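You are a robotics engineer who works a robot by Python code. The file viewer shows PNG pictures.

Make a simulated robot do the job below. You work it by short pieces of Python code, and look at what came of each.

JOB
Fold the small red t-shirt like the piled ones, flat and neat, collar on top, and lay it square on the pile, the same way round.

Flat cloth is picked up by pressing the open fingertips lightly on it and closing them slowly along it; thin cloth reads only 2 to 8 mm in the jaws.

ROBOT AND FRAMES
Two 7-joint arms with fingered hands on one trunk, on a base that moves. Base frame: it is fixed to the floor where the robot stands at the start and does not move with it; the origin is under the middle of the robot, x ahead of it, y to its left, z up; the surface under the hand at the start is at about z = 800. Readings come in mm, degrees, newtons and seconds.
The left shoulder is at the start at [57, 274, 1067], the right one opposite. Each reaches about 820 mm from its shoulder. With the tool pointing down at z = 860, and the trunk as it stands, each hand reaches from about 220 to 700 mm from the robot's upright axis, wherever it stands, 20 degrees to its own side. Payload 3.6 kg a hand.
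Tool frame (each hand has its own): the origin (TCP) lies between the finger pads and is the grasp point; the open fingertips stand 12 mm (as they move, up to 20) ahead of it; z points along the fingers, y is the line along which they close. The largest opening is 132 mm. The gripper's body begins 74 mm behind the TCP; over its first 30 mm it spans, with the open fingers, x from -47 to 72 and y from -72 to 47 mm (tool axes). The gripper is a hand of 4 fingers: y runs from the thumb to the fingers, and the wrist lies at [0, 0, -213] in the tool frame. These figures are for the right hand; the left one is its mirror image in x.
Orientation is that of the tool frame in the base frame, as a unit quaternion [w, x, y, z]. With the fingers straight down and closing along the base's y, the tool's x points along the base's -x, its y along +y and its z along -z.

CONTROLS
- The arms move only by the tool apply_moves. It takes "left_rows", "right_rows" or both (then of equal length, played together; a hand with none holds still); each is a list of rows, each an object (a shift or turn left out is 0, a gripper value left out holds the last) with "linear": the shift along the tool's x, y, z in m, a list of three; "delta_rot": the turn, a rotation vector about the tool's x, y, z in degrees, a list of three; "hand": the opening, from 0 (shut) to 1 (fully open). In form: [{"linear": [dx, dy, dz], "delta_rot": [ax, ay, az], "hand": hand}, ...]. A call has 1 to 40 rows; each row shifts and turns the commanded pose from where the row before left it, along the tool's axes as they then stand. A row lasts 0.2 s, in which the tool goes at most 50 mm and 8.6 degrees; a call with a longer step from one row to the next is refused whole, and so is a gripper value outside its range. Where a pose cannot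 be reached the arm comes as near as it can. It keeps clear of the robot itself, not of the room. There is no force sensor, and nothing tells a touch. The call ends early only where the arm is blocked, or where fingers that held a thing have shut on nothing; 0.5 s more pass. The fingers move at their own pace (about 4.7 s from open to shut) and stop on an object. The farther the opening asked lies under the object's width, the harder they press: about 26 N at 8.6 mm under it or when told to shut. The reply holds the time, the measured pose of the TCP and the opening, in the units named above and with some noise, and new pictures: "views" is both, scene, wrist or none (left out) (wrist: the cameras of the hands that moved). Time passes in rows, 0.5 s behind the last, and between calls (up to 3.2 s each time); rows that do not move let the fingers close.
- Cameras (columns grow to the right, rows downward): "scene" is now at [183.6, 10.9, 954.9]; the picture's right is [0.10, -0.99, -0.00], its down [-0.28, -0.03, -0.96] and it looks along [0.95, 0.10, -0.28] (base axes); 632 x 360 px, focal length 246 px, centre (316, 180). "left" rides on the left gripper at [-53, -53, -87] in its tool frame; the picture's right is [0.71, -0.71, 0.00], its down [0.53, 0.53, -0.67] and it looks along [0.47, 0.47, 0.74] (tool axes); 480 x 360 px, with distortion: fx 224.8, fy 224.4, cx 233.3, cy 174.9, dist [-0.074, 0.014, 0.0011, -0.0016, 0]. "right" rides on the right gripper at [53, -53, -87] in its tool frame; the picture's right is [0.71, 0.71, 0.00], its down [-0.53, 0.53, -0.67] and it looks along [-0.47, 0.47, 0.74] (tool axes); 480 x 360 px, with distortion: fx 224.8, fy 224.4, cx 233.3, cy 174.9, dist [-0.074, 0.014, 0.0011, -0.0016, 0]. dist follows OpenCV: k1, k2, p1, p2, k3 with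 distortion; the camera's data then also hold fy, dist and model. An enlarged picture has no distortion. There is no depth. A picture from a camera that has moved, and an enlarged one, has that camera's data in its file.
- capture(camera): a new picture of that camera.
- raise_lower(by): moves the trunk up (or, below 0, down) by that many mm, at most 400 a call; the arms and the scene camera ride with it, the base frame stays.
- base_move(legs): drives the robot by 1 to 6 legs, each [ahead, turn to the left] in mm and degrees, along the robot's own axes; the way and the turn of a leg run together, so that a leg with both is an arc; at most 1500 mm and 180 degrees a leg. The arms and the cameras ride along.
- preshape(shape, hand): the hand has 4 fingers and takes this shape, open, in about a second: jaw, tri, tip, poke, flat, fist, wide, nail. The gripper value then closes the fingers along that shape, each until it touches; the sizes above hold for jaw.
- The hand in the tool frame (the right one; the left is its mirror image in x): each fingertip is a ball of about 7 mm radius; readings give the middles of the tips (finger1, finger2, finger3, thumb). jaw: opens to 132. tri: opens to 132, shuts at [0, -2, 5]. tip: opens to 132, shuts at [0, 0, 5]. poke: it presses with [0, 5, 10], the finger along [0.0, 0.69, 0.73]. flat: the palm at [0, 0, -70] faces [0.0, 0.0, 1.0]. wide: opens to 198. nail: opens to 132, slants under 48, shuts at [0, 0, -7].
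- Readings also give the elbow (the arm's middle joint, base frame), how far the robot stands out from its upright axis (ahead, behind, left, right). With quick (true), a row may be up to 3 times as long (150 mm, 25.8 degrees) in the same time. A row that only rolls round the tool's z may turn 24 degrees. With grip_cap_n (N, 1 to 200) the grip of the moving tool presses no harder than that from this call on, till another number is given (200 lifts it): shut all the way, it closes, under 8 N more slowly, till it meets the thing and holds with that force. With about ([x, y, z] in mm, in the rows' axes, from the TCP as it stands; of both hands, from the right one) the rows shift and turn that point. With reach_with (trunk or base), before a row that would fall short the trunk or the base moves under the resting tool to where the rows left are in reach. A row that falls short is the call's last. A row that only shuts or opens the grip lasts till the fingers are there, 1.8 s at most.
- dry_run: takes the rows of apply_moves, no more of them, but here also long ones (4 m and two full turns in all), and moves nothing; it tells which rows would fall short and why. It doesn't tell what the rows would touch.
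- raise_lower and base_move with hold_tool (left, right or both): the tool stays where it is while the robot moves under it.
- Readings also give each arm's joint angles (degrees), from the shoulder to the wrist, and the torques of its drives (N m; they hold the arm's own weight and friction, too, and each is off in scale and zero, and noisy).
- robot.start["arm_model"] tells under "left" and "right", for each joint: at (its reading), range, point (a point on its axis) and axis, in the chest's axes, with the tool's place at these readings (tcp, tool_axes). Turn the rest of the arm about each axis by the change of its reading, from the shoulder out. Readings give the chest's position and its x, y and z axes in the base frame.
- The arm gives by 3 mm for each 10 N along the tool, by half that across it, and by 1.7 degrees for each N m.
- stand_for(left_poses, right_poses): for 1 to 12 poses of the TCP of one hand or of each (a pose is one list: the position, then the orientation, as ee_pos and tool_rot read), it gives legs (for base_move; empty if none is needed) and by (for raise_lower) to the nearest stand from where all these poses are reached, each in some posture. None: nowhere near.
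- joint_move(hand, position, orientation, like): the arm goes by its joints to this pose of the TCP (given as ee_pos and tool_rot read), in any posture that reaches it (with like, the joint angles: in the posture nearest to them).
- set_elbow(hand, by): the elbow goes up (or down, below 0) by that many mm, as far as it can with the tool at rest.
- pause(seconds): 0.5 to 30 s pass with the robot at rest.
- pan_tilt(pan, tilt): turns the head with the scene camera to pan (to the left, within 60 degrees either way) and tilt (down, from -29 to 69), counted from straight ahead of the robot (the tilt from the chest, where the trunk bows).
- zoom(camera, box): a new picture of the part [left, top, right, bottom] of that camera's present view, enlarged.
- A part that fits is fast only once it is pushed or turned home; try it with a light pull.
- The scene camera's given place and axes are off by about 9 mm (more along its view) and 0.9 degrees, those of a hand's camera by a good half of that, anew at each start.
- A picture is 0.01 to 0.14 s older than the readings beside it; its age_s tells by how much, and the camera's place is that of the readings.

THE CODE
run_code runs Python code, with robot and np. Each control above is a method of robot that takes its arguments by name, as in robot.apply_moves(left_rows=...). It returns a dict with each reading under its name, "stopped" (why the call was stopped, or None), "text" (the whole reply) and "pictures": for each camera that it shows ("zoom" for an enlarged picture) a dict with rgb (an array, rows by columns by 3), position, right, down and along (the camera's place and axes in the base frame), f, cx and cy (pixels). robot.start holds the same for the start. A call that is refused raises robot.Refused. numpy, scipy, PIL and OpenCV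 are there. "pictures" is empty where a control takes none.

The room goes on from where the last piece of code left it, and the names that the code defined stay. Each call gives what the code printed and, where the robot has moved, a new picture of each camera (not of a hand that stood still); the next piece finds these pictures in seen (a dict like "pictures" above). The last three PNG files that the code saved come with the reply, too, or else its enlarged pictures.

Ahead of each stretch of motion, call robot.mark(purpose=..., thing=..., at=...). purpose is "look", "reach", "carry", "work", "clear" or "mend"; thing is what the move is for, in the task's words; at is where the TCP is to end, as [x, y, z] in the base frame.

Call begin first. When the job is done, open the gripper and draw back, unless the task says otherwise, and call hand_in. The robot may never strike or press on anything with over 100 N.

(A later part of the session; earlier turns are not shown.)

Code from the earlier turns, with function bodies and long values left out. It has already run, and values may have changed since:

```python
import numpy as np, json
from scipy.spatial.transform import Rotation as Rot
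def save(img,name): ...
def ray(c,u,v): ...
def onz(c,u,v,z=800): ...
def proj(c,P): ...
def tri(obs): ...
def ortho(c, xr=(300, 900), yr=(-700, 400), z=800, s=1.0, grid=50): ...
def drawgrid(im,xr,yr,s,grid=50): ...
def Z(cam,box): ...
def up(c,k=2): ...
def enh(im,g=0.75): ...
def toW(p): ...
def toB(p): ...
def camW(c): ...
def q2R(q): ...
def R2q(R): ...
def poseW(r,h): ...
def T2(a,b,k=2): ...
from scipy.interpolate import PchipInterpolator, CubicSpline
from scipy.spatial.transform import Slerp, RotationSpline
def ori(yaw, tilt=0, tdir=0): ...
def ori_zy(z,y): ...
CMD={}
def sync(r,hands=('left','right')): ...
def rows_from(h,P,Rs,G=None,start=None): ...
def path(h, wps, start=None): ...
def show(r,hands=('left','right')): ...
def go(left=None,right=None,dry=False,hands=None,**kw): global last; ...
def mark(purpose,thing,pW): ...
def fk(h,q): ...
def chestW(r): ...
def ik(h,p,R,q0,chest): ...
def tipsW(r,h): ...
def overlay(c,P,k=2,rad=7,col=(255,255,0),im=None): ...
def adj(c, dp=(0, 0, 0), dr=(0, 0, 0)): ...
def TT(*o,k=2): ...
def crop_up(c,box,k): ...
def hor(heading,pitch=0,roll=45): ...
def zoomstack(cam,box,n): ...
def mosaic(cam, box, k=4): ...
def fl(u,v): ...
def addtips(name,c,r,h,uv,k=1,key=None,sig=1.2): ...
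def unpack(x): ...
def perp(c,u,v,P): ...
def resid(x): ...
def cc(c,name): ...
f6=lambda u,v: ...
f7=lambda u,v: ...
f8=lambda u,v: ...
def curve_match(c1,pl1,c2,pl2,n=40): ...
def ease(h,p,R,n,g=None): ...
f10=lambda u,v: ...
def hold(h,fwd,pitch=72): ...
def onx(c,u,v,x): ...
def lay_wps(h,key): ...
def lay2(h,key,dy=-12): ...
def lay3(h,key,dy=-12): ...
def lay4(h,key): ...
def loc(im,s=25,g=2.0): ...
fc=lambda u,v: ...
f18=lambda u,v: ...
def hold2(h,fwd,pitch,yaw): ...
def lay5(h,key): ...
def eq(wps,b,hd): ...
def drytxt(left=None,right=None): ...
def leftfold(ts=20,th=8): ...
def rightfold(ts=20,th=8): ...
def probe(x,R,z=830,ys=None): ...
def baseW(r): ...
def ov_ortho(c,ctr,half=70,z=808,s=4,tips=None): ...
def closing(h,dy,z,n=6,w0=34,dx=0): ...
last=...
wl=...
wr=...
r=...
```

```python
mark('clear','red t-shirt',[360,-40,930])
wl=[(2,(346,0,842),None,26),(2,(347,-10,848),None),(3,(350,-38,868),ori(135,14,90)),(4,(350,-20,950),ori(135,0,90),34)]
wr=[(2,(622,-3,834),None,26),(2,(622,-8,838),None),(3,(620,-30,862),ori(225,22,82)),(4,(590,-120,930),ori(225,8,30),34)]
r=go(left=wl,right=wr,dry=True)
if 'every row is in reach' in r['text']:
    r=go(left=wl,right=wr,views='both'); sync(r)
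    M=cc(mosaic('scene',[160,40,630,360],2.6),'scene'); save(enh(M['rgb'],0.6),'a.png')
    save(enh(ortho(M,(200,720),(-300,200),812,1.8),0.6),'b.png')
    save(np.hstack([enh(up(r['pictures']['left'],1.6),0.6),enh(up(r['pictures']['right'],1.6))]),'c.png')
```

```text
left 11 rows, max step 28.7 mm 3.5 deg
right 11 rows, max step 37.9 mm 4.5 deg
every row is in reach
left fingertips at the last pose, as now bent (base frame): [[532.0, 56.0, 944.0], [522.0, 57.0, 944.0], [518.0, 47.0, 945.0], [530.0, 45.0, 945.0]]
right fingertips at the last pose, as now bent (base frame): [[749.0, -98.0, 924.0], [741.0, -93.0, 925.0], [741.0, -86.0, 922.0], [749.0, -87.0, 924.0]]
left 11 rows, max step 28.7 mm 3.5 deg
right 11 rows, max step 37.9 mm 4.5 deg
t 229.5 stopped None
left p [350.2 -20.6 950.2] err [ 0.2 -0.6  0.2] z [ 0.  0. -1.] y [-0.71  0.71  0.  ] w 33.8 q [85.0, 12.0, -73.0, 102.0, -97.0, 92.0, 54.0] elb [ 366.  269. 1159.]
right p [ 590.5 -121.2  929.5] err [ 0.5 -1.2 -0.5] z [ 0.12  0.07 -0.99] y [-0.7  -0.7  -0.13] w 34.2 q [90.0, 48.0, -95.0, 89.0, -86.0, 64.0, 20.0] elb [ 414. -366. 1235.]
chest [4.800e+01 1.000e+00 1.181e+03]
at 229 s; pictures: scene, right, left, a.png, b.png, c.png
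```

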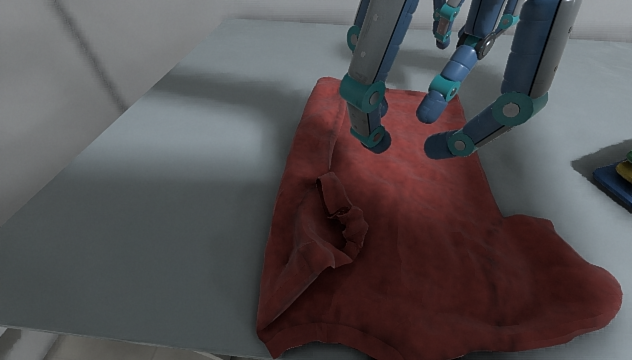

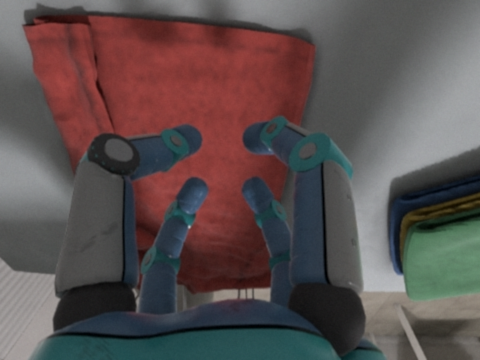

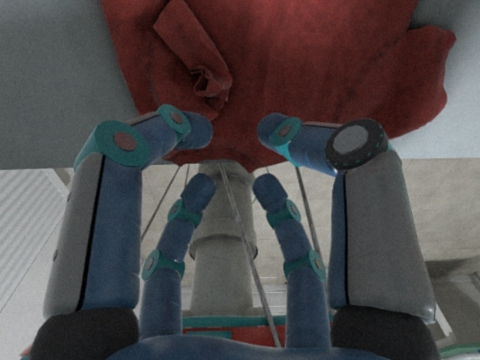

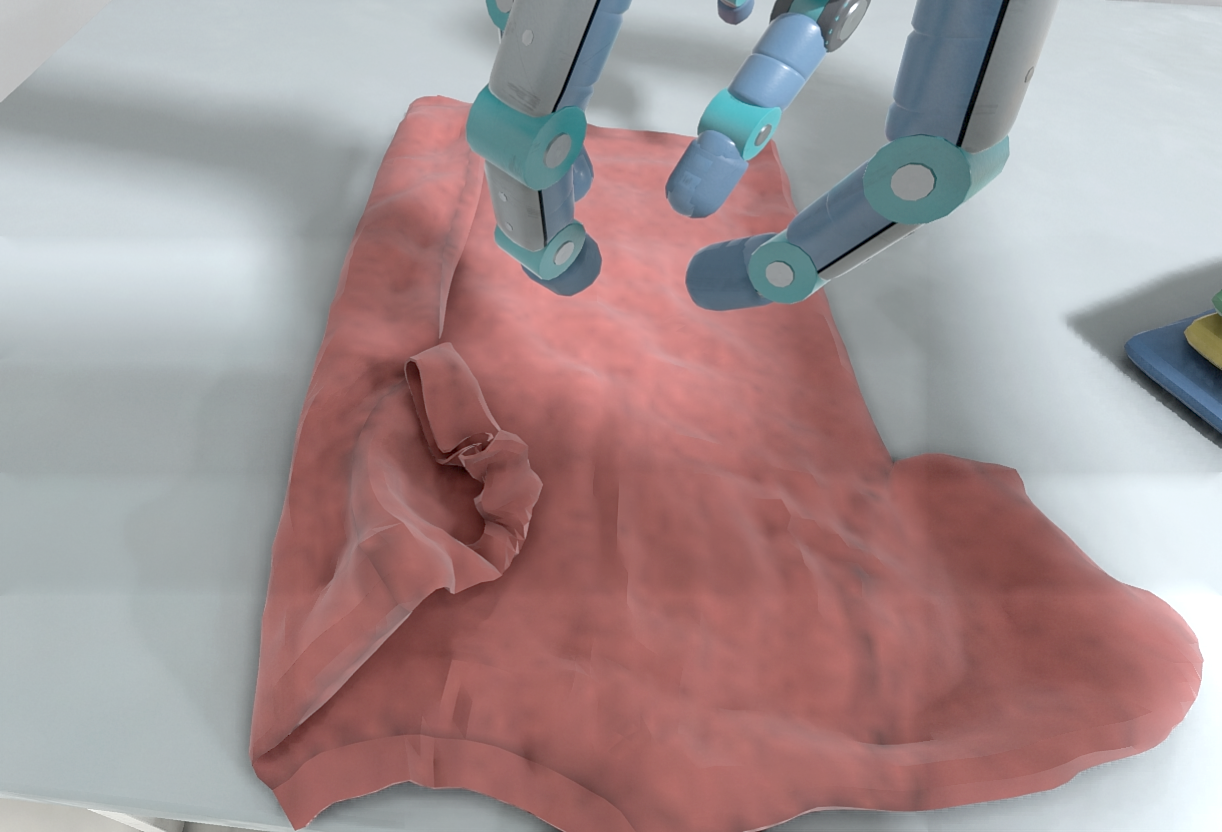

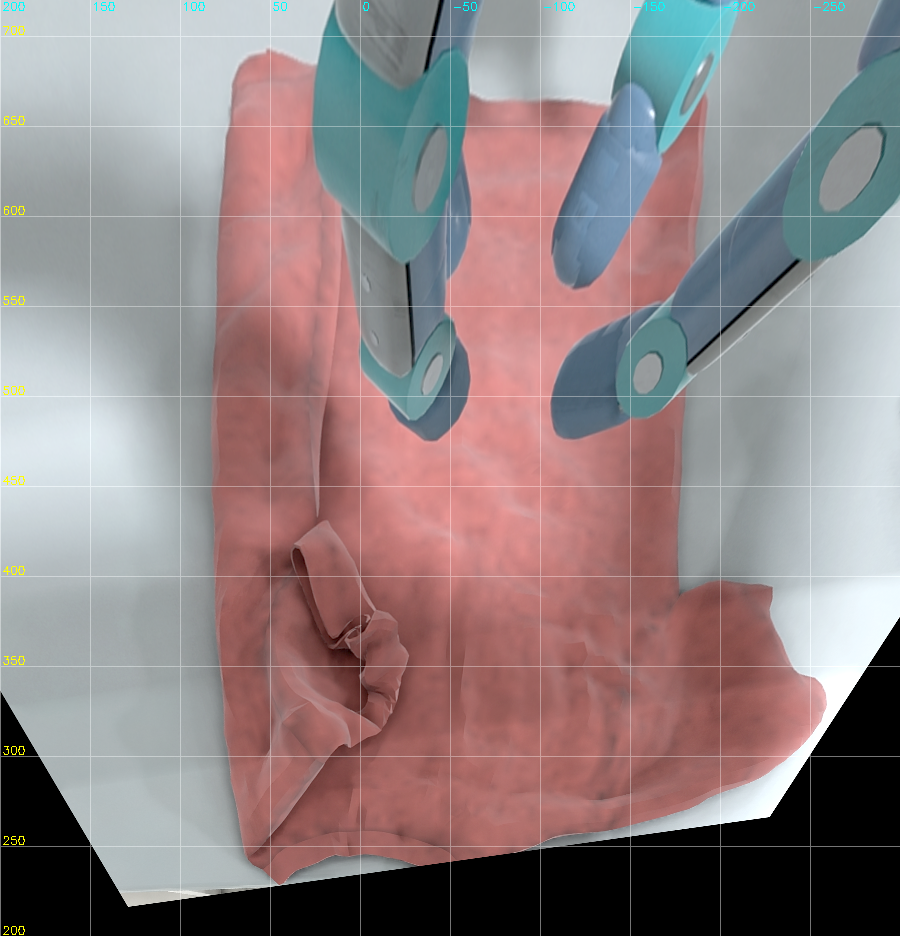

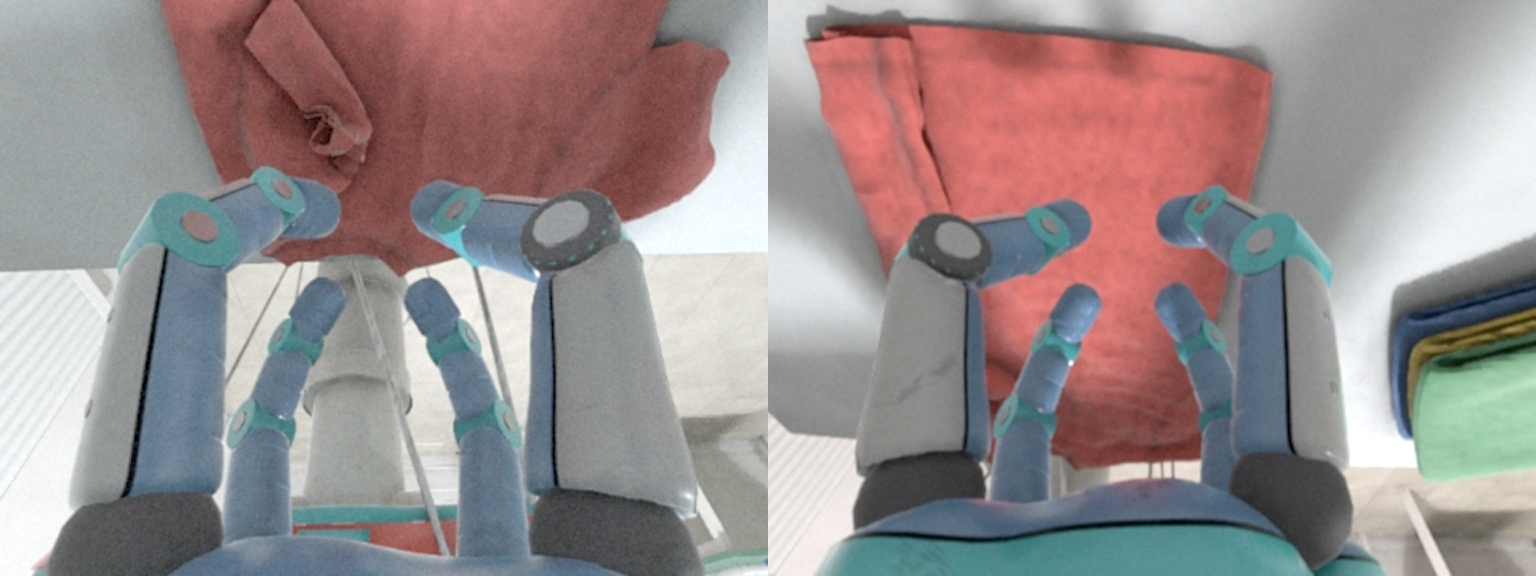

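```python
A26=cc(mosaic('scene',[250,160,400,345],5.5),'scene'); B26=cc(mosaic('left',[120,0,260,150],6),'left')
save(loc(A26['rgb'],g=1.3),'a.png'); save(loc(B26['rgb'],g=1.3),'b.png')
```

```text
at 229 s; pictures: a.png, b.png
```

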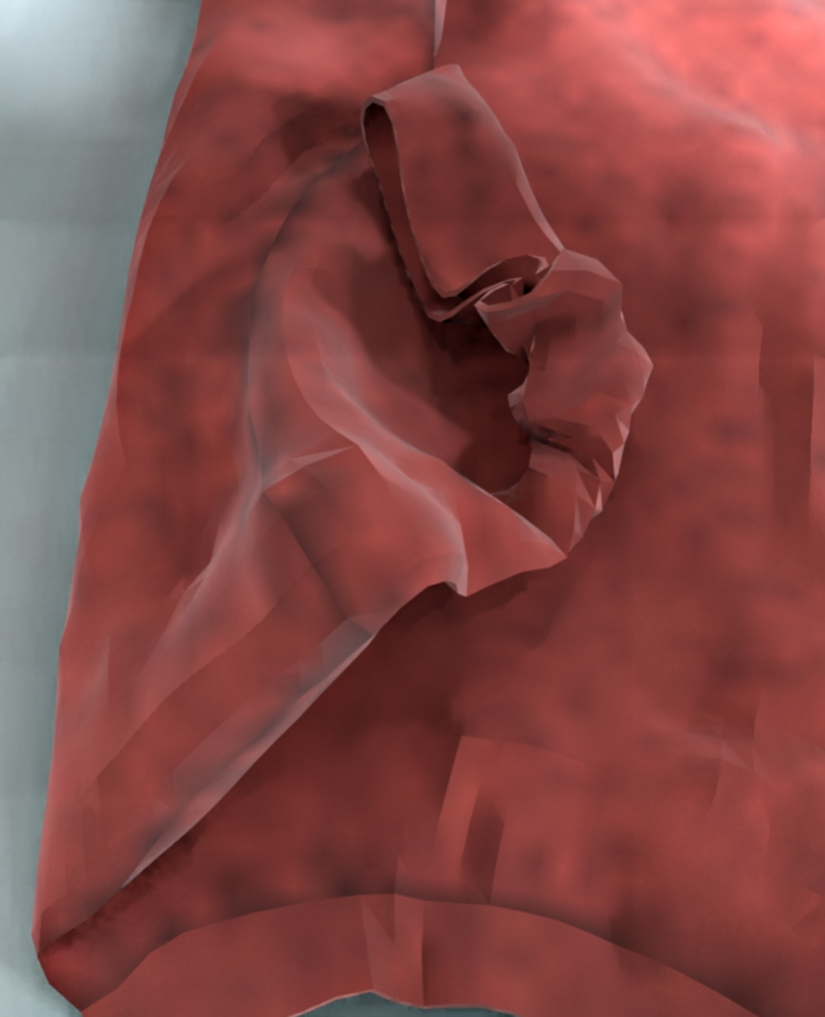

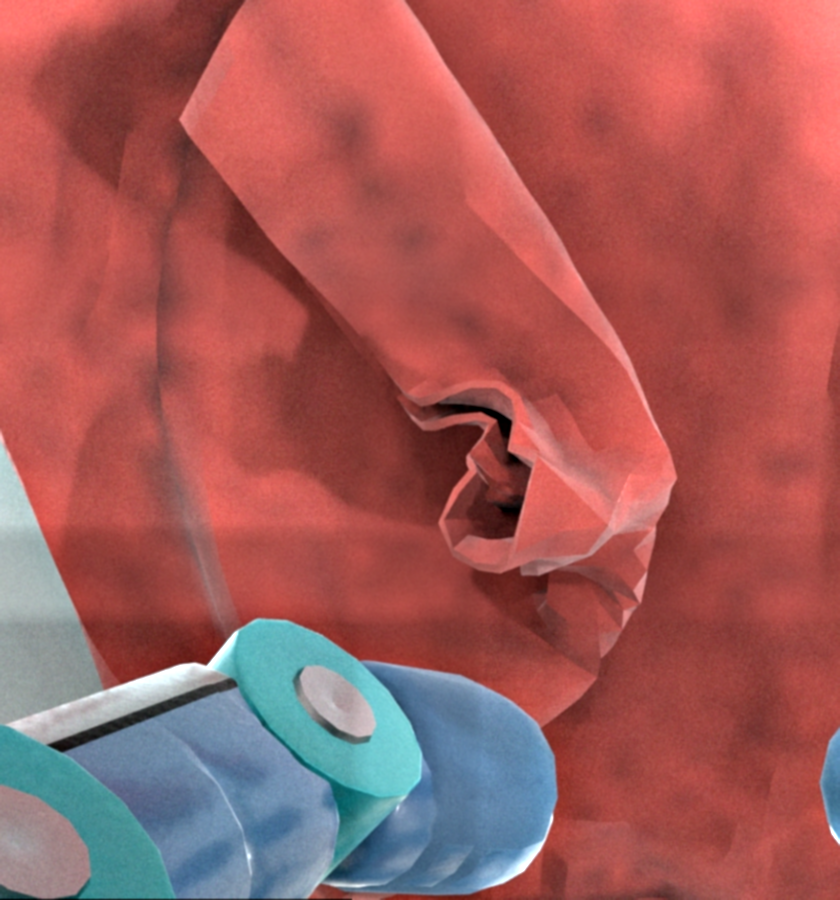

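```python
print('underarm cuff',TT((A26,365,103),(B26,181,120),k=1))
print('kink',TT((A26,440,320),(B26,402,400),k=1))
print('inner',TT((A26,545,265),(B26,515,395),k=1))
print('loop',TT((A26,478,302),(B26,441,525),k=1))
print('loop2',TT((A26,565,252),(B26,530,460),k=1),TT((A26,565,252),(B26,500,570),k=1))
print('out',TT((A26,652,365),(B26,675,480),k=1),TT((A26,652,365),(B26,610,535),k=1))
print('corner',TT((A26,567,555),(B26,597,680),k=1))
print('armhole',curve_match(A26,[(290,210),(255,300),(250,400),(262,485)],B26,[(183,150),(160,280),(160,400),(200,540),(230,620)]))
```

```text
underarm cuff (array([393.1,  37.7, 838.2]), array([2.5, 2.5]))
kink (array([356.1,  18.6, 819.4]), array([3.5, 3.5]))
inner (array([3.611e+02, 2.000e-01, 8.345e+02]), array([3.3, 3.3]))
loop (array([346.2,  11.6, 841.5]), array([2.8, 2.8]))
loop2 (array([356.2,  -2.4, 845.7]), array([3.2, 3.2])) (array([346.6,   0. , 859.2]), array([4.3, 4.3]))
out (array([347. , -21.3, 826.7]), array([3., 3.])) (array([341.7, -15.7, 836.7]), array([6.9, 6.9]))
corner (array([311.7,  -7.9, 819.9]), array([3.1, 3.1]))
armhole [(array([348.,  43., 858.]), 0.0), (array([339.,  47., 843.]), 0.0), (array([327.,  49., 830.]), 2.4), (array([320.,  50., 816.]), 6.6)]
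at 229 s; pictures: none, as the robot has not moved
```

```python
mark('mend','red t-shirt: smooth the left sleeve',[338,31,819])
wl=[(5,(336,36,880),ori(110),0),(3,(337,33,840),None),(3,(338,31,819),None)]
r=go(left=wl,dry=True)
if 'every row is in reach' in r['text']:
    r=go(left=wl,views='both'); print(r['left_fingertips'])
    save(loc(mosaic('scene',[230,140,420,345],4.5)['rgb'],g=1.3),'a.png')
    save(loc(up(Z('left',[110,40,350,220])),g=1.3)[::-1,::-1],'b.png')
```

```text
left 11 rows, max step 23.5 mm 5.0 deg
every row is in reach
left fingertips at the last pose, as now bent (base frame): [[546.0, 108.0, 814.0], [519.0, 128.0, 814.0], [500.0, 101.0, 814.0], [527.0, 81.0, 814.0]]
left 11 rows, max step 23.5 mm 5.0 deg
t 232.0 stopped None
left p [337.6  31.6 819.1] err [-0.4  0.6  0.1] z [-0. -0. -1.] y [-0.34  0.94 -0.  ] w 0.0 q [73.0, 17.0, -88.0, 105.0, -111.0, 80.0, 28.0] elb [ 349.  316. 1093.]
chest [4.800e+01 1.000e+00 1.181e+03]
[[-5.8, -0.2, 4.8], [0.8, 4.5, 5.1], [6.3, -0.3, 5.9], [0.8, -3.7, 5.1]]
at 232 s; pictures: scene, left, a.png, b.png
```

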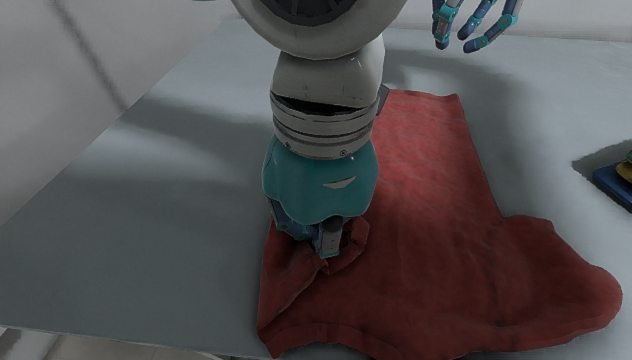

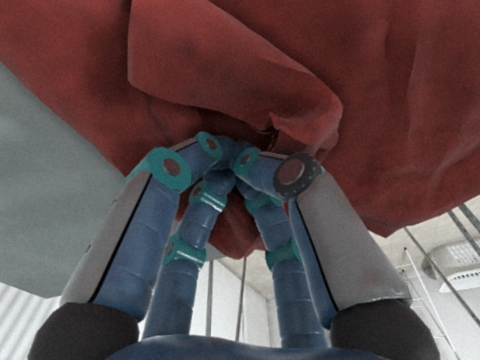

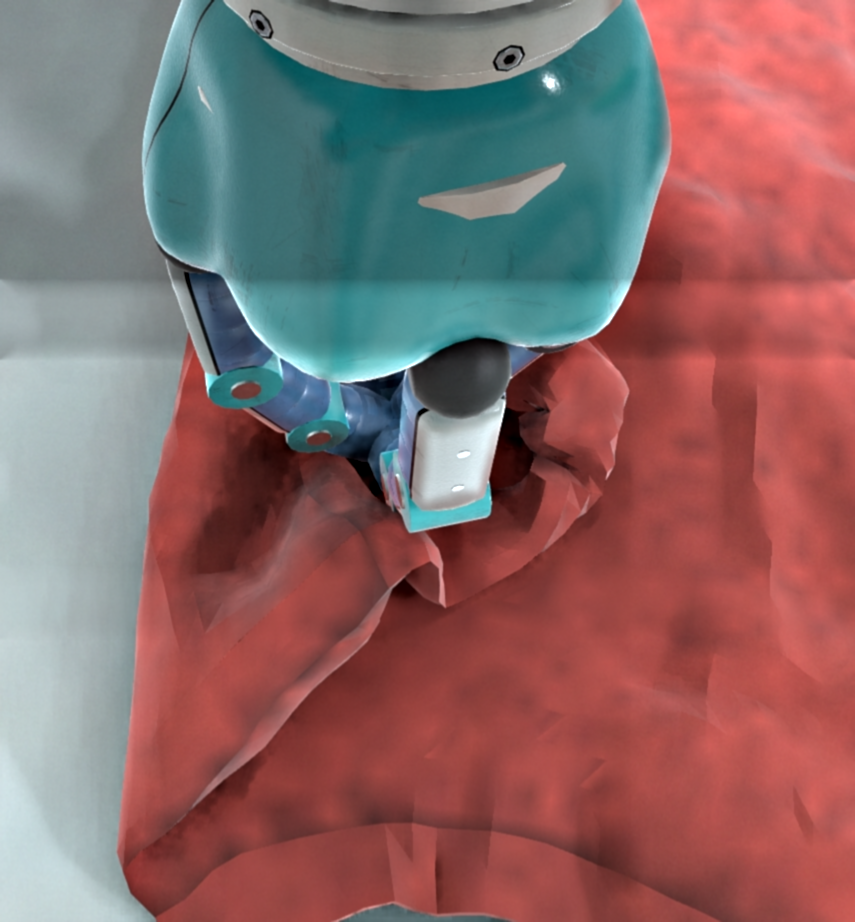

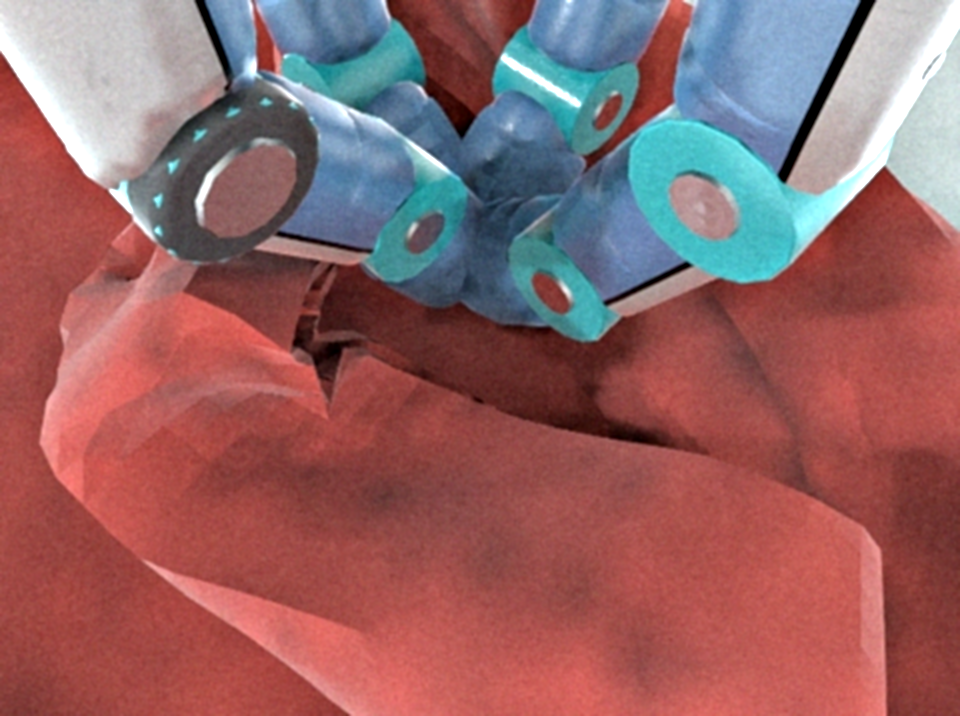

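```python
p,R=CMD['left']; d=np.array([np.cos(np.radians(-70)),np.sin(np.radians(-70)),0]); n=17
P=np.array([[p[0],p[1],817.5]+d*2.55*max(0,i-0.5) for i in range(n+1)])
r=go(left=(P,np.array([R]*len(P)),[None,96/132]+[None]*(n-1)),views='both'); print(r['left_fingertips'])
save(loc(mosaic('scene',[230,120,470,355],4)['rgb'],g=1.3),'a.png')
save(loc(up(r['pictures']['left']),g=1.3)[::-1,::-1],'b.png')
```

```text
left 18 rows, max step 2.6 mm 0.0 deg
t 235.9 stopped None
left p [351.8  -8.6 819.2] err [-0.6 -0.1  1.7] z [-0. -0. -1.] y [-0.34  0.94  0.  ] w 34.7 q [74.0, 10.0, -86.0, 96.0, -110.0, 80.0, 25.0] elb [ 350.  275. 1092.]
chest [4.700e+01 1.000e+00 1.181e+03]
[[-24.3, -0.4, 5.4], [-0.6, 25.4, 4.8], [23.1, 0.4, 5.1], [-0.5, -23.0, 4.7]]
at 236 s; pictures: scene, left, a.png, b.png
```

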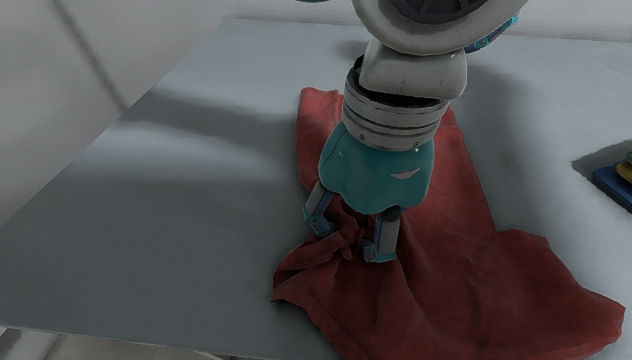

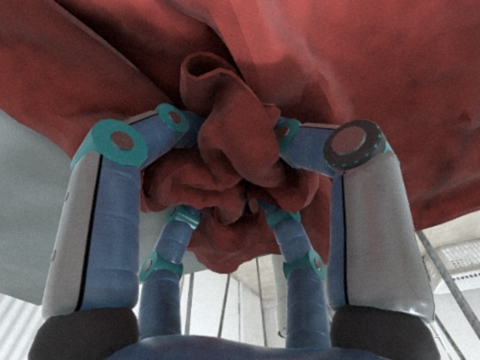

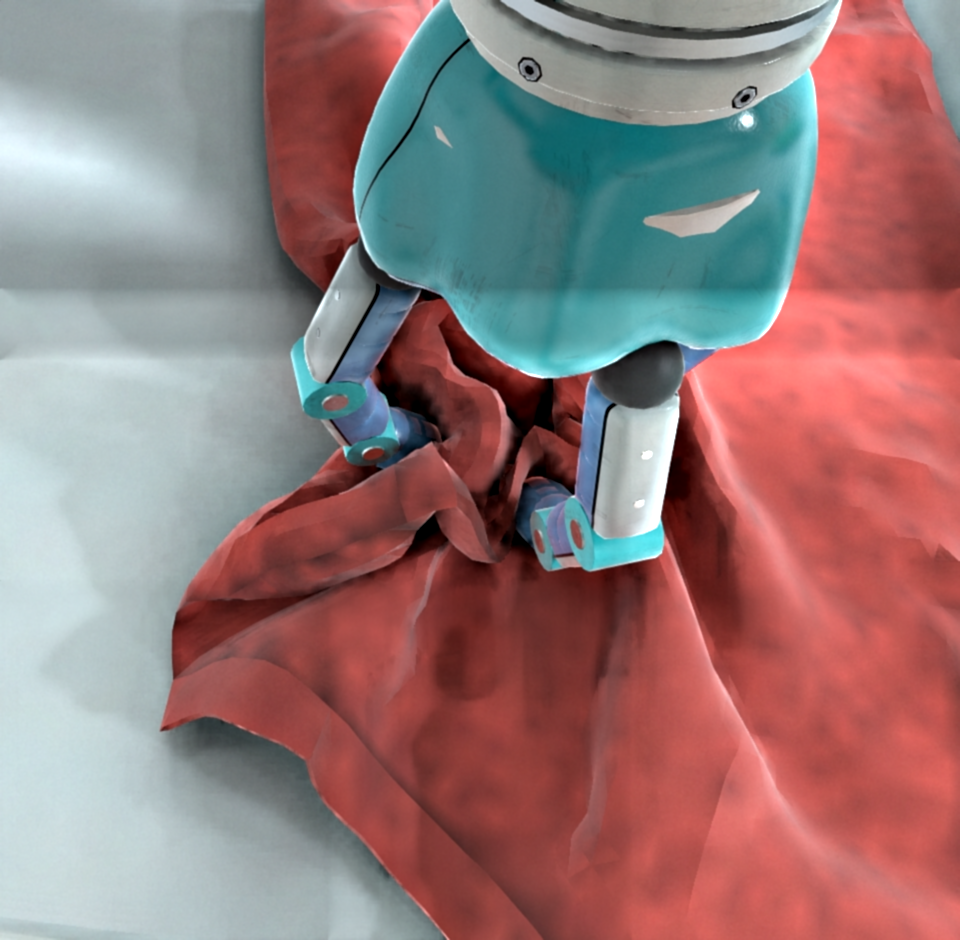

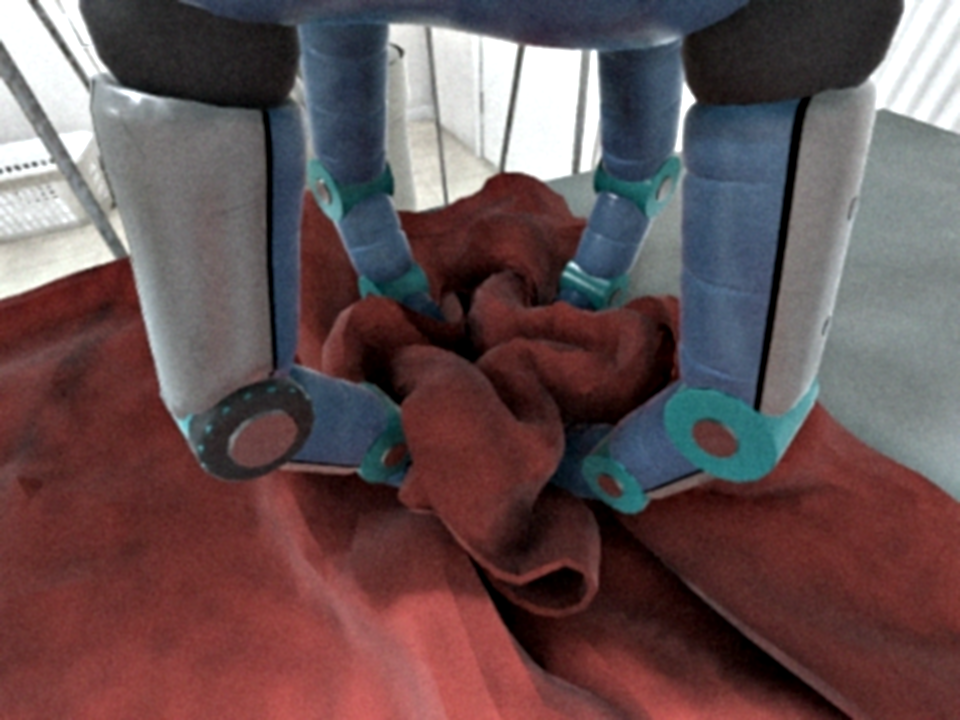

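```python
print(last['text'][:900])
G=[None,96/132]+[None]*(n-1)
print(rows_from('left',P[:3],np.array([R]*3),G[:3],start=(p,R)))
c=robot.capture(camera='left'); print(c['text'][:600]); print(list(c.keys()))
save(loc(up(c['pictures']['left']),g=1.3)[::-1,::-1],'b.png')
M=cc(mosaic('scene',[160,40,630,360],2.6),'scene')
save(enh(ortho(M,(200,720),(-300,200),812,1.8),0.6),'a.png')
```

```text
time: 235.9
left_ee_pos: [529.6, 62.7, 819.2]
left_tool_rot: [-0.002, -0.084, 0.996, 0.0]
left_gripper_width: 34.7
left_shape: jaw
left_fingertips: [[-24.3, -0.4, 5.4], [-0.6, 25.4, 4.8], [23.1, 0.4, 5.1], [-0.5, -23.0, 4.7]]
left_joint angles: [74.0, 10.1, -86.4, 95.8, -109.6, 80.2, 25.3]
left_joint torques: [12.15, 1.58, 3.3, 0.62, -0.27, -0.34, 0.01]
left_elbow: [580.0, 341.8, 1092.1]
right_ee_pos: [743.6, -90.3, 929.6]
right_tool_rot: [-0.052, 0.883, -0.465, 0.045]
right_gripper_width: 34.2
right_shape: jaw
right_fingertips: [[24.2, -0.3, 5.5], [0.3, 24.4, 5.2], [-24.0, 0.0, 5.0], [-0.2, -24.9, 4.9]]
right_joint angles: [90.3, 47.8, -94.6, 88.8, -85.7, 63.7, 19.7]
right_joint torques: [13.55, 6.82, 4.23, -0.38, -0.12, -0.16, -0.03]
right_elbow: [526.0, -299.1, 1234.9]
left joints allow a turn about the tool's z of: [200.0, -170.0]
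trunk travel left (down, up): [-458.0, 218.0]
robot x
[{'linear': [0.0, 0.0, 0.001500000000000114], 'delta_rot': [0.0, 0.0, 0.0]}, {'linear': [-1.0460859797274317e-17, -0.0012750000000000027, 0.0], 'delta_rot': [0.0, 0.0, 0.0], 'hand': 0.7272727272727273}, {'linear': [3.369510753153981e-17, -0.0025499999999999898, 0.0], 'delta_rot': [0.0, 0.0, 0.0]}]
taken
['stopped', 'text', 'taken', 'pictures']
at 236 s; pictures: b.png, a.png
```

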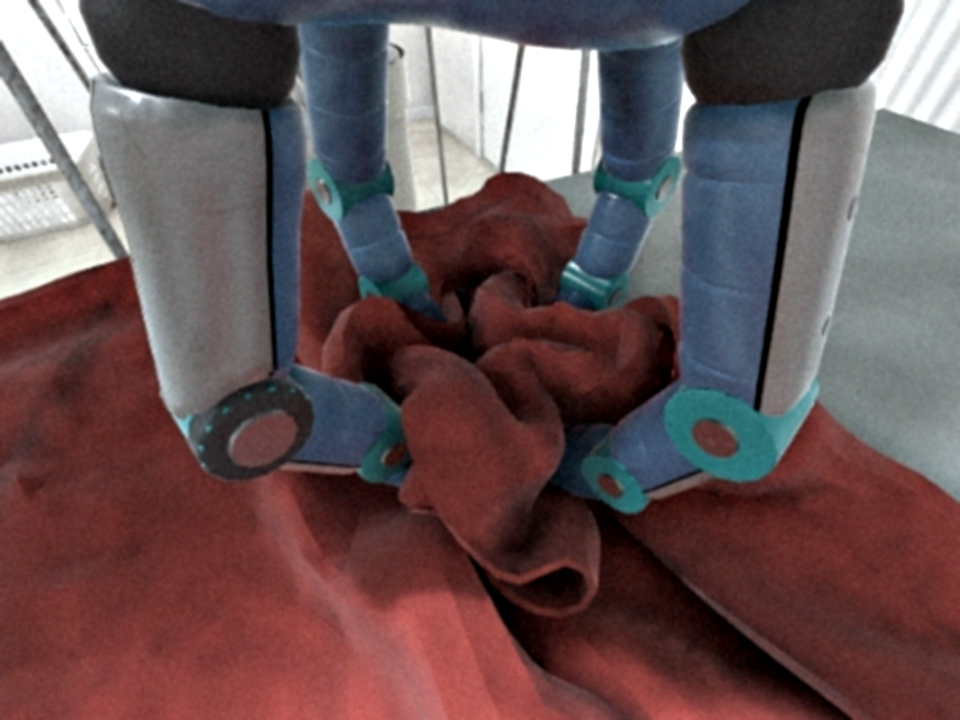

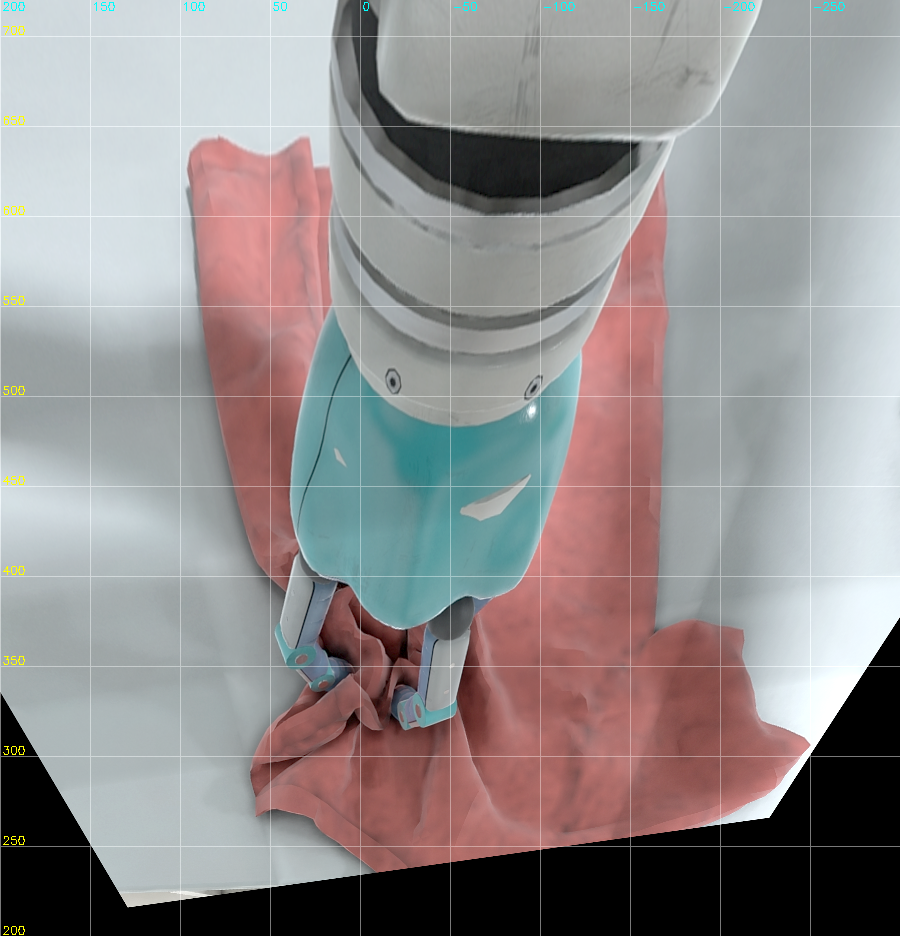

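```python
mark('mend','red t-shirt: spread the bunched cloth',[345,12,818])
p,R=CMD['left']; n=12
P=np.array([p+(np.array([345,12,817.5])-p)*(i+1)/n for i in range(n)])
G=[(35+(98-35)*(i+1)/n)/132 for i in range(n)]
r=go(left=(P,np.array([R]*n),G),views='both'); print(r['left_fingertips'])
save(loc(up(r['pictures']['left']),g=1.3)[::-1,::-1],'b.png')
M=cc(mosaic('scene',[160,40,630,360],2.6),'scene')
save(enh(M['rgb'],0.6),'a.png')
```

```text
left 12 rows, max step 1.8 mm 0.0 deg
t 238.8 stopped None
left p [344.6  11.4 818.3] err [-0.4 -0.6  0.8] z [-0. -0. -1.] y [-0.34  0.94  0.  ] w 100.5 q [73.0, 14.0, -87.0, 101.0, -111.0, 80.0, 27.0] elb [ 350.  294. 1092.]
chest [4.700e+01 1.000e+00 1.181e+03]
[[-58.4, 0.2, 4.8], [-1.3, 58.3, 5.3], [55.2, 0.2, 5.9], [0.4, -54.8, 4.8]]
at 240 s; pictures: scene, left, b.png, a.png
```

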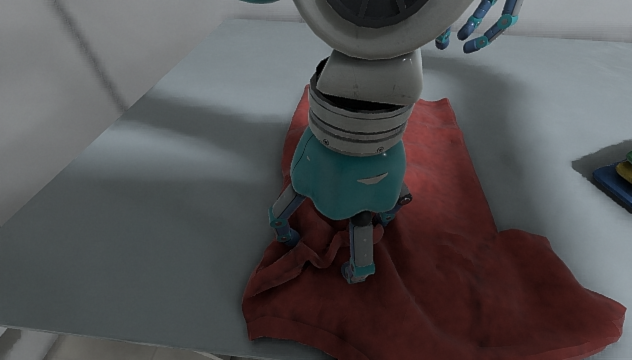

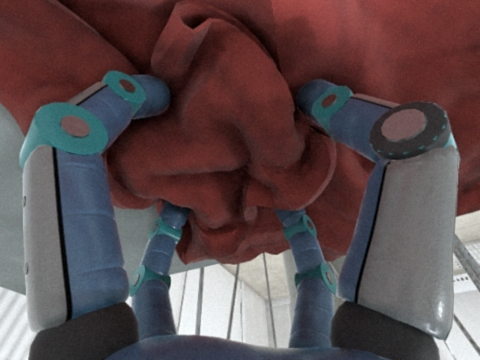

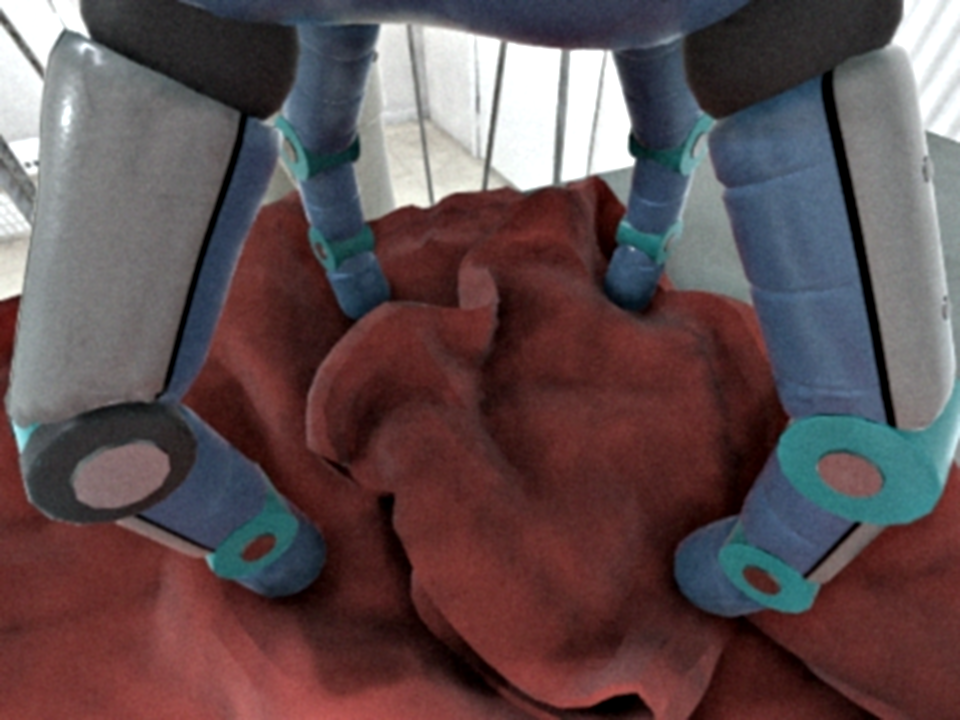

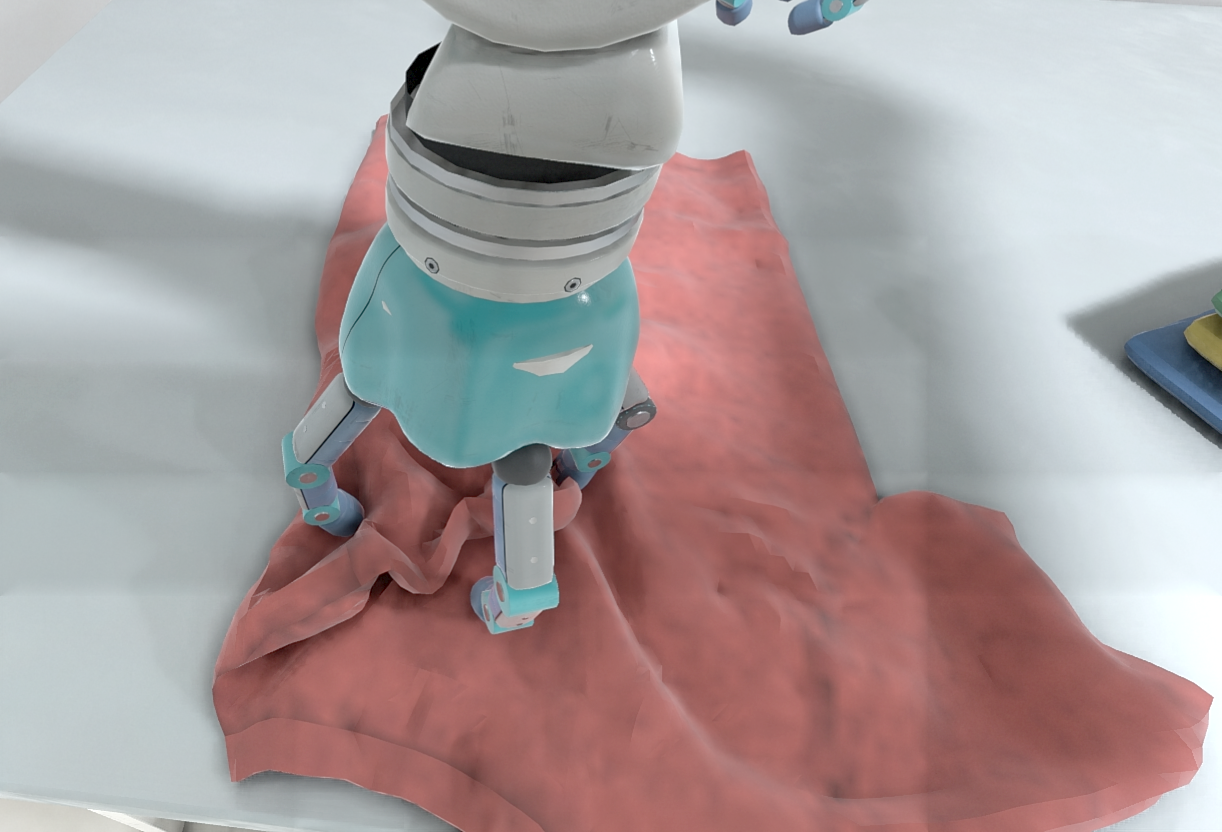

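```python
def path(h,wps,start=None):
    p,R=start if start is not None else CMD[h]
    t=[0];Ps=[np.array(p,float)];Rs=[R];G=[];g=None
    for w in wps:
        n,pp,RR=w[:3]
        if len(w)>3 and w[3] is not None: g=w[3]
        t.append(t[-1]+n);Ps.append(Ps[-1] if pp is None else np.array(pp,float));Rs.append(Rs[-1] if RR is None else RR)
        G+=[None if g is None else g/132.]*n
    tt=np.arange(1,t[-1]+1)
    return PchipInterpolator(t,np.array(Ps),axis=0)(tt),Slerp(t,Rot.from_matrix(np.array(Rs)))(tt).as_matrix(),G
wl=[(2,(345,12,817.5),None,110),(2,(345,13,817.5),None,120),(2,(345,14,817.5),None,131),(2,(345,14,850),None,131),(5,(340,130,940),ori(135),100)]
r=go(left=wl,views='both'); print(r['left_fingertips']); sync(r)
M=cc(mosaic('scene',[160,40,630,360],2.6),'scene')
save(enh(M['rgb'],0.6),'a.png'); save(enh(ortho(M,(200,720),(-300,200),812,1.8),0.6),'b.png')
```

```text
left 13 rows, max step 42.1 mm 5.0 deg
t 243.9 stopped None
left p [339.9 130.7 939.9] err [-0.1  0.7 -0.1] z [ 0. -0. -1.] y [-0.71  0.71 -0.01] w 98.9 q [76.0, 40.0, -73.0, 126.0, -98.0, 90.0, 50.0] elb [ 333.  422. 1159.]
chest [4.800e+01 1.000e+00 1.181e+03]
[[-56.9, 0.4, 5.2], [0.4, 55.6, 5.1], [55.4, -0.6, 4.4], [0.5, -57.2, 5.3]]
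at 244 s; pictures: scene, left, a.png, b.png
```

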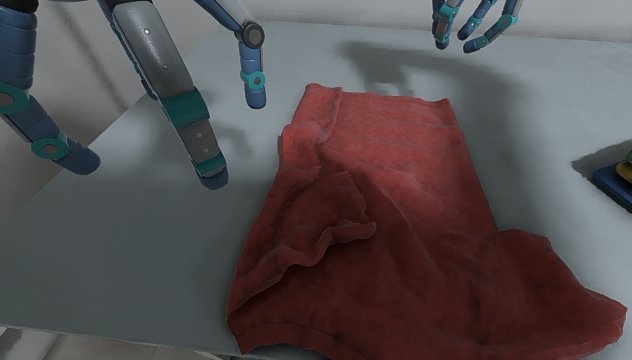

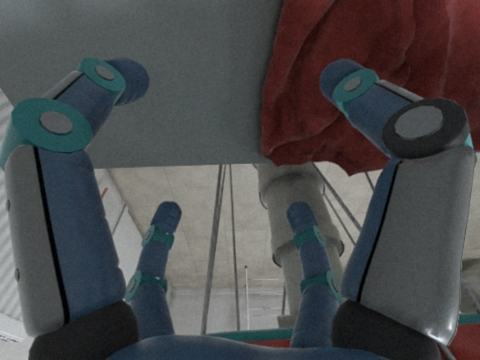

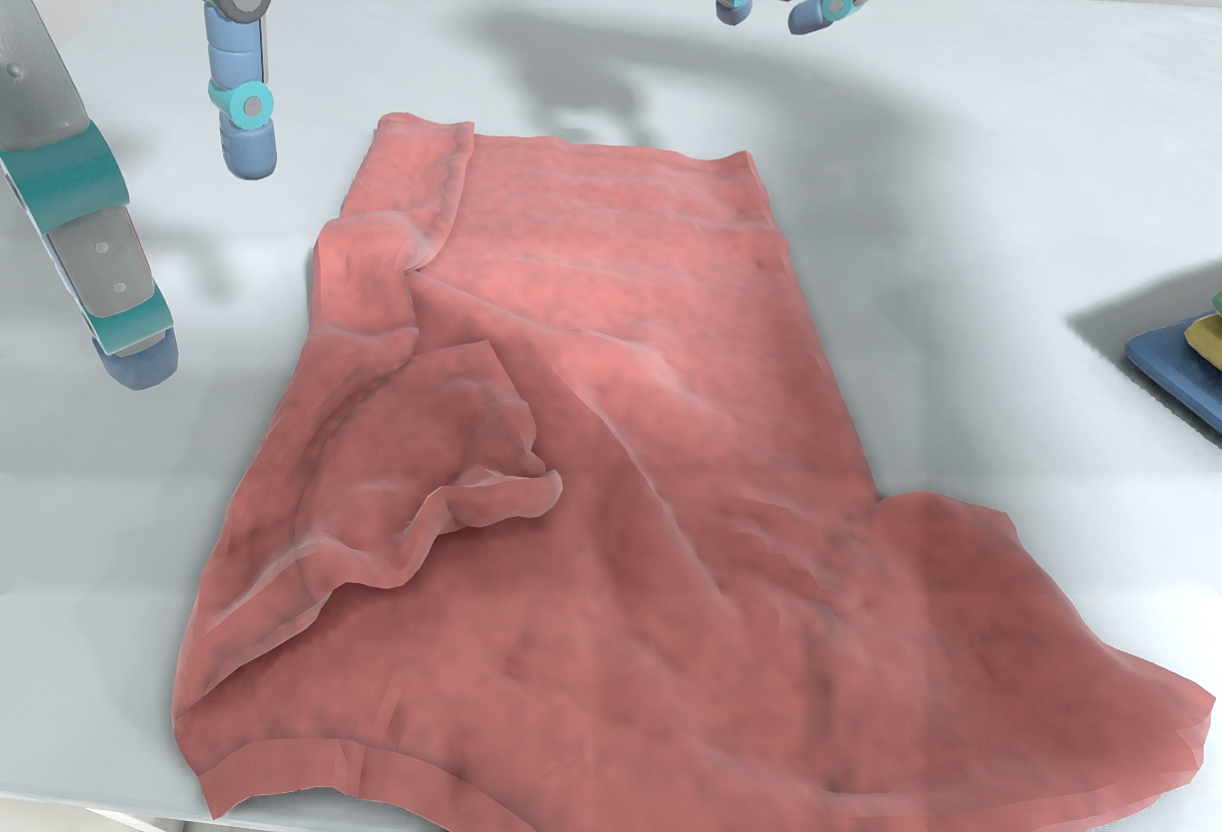

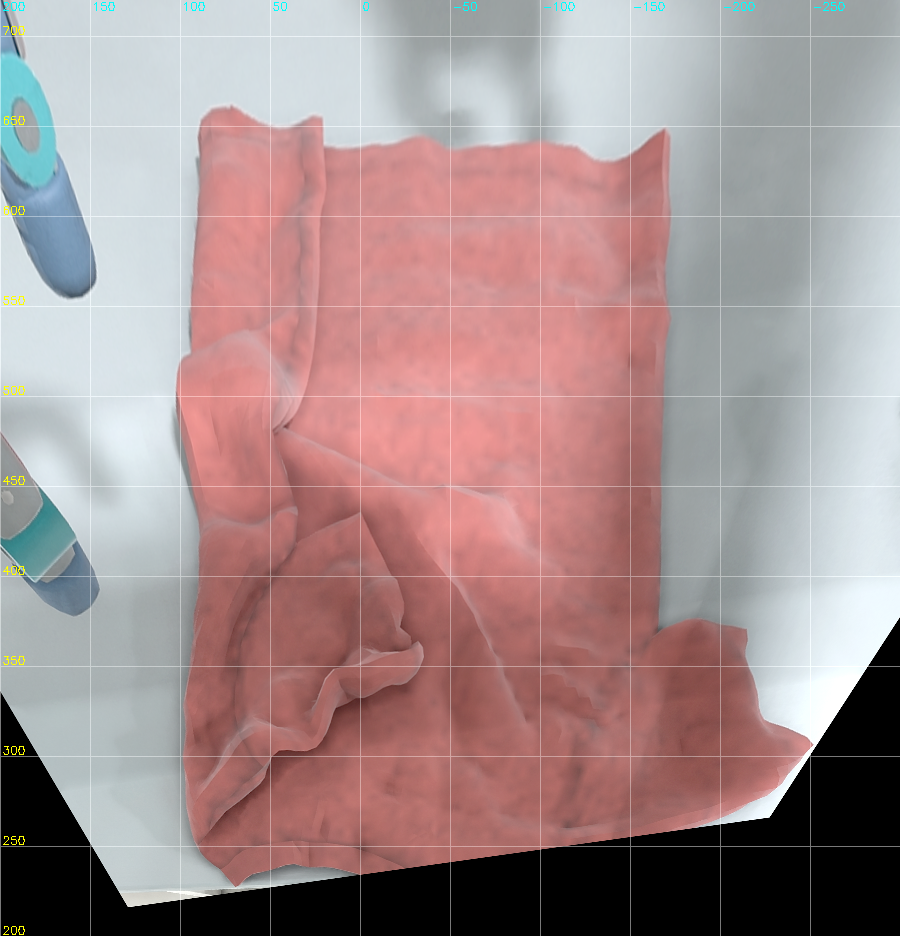

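```python
import inspect
M=cc(mosaic('scene',[130,20,632,360],2.4),'scene'); save(enh(M['rgb'],0.6),'a.png'); save(enh(ortho(M,(200,720),(-300,200),812,1.8),0.6),'b.png')
print(M['position'])
L=cc(robot.capture(camera='left')['pictures']['left'],'left');R_=cc(robot.capture(camera='right')['pictures']['right'],'right')
save(np.hstack([enh(up(L,2)),enh(up(R_,2))]),'c.png')
```

```text
[ 210.04021376   14.72751438 1041.43923922]
at 244 s; pictures: a.png, b.png, c.png
```

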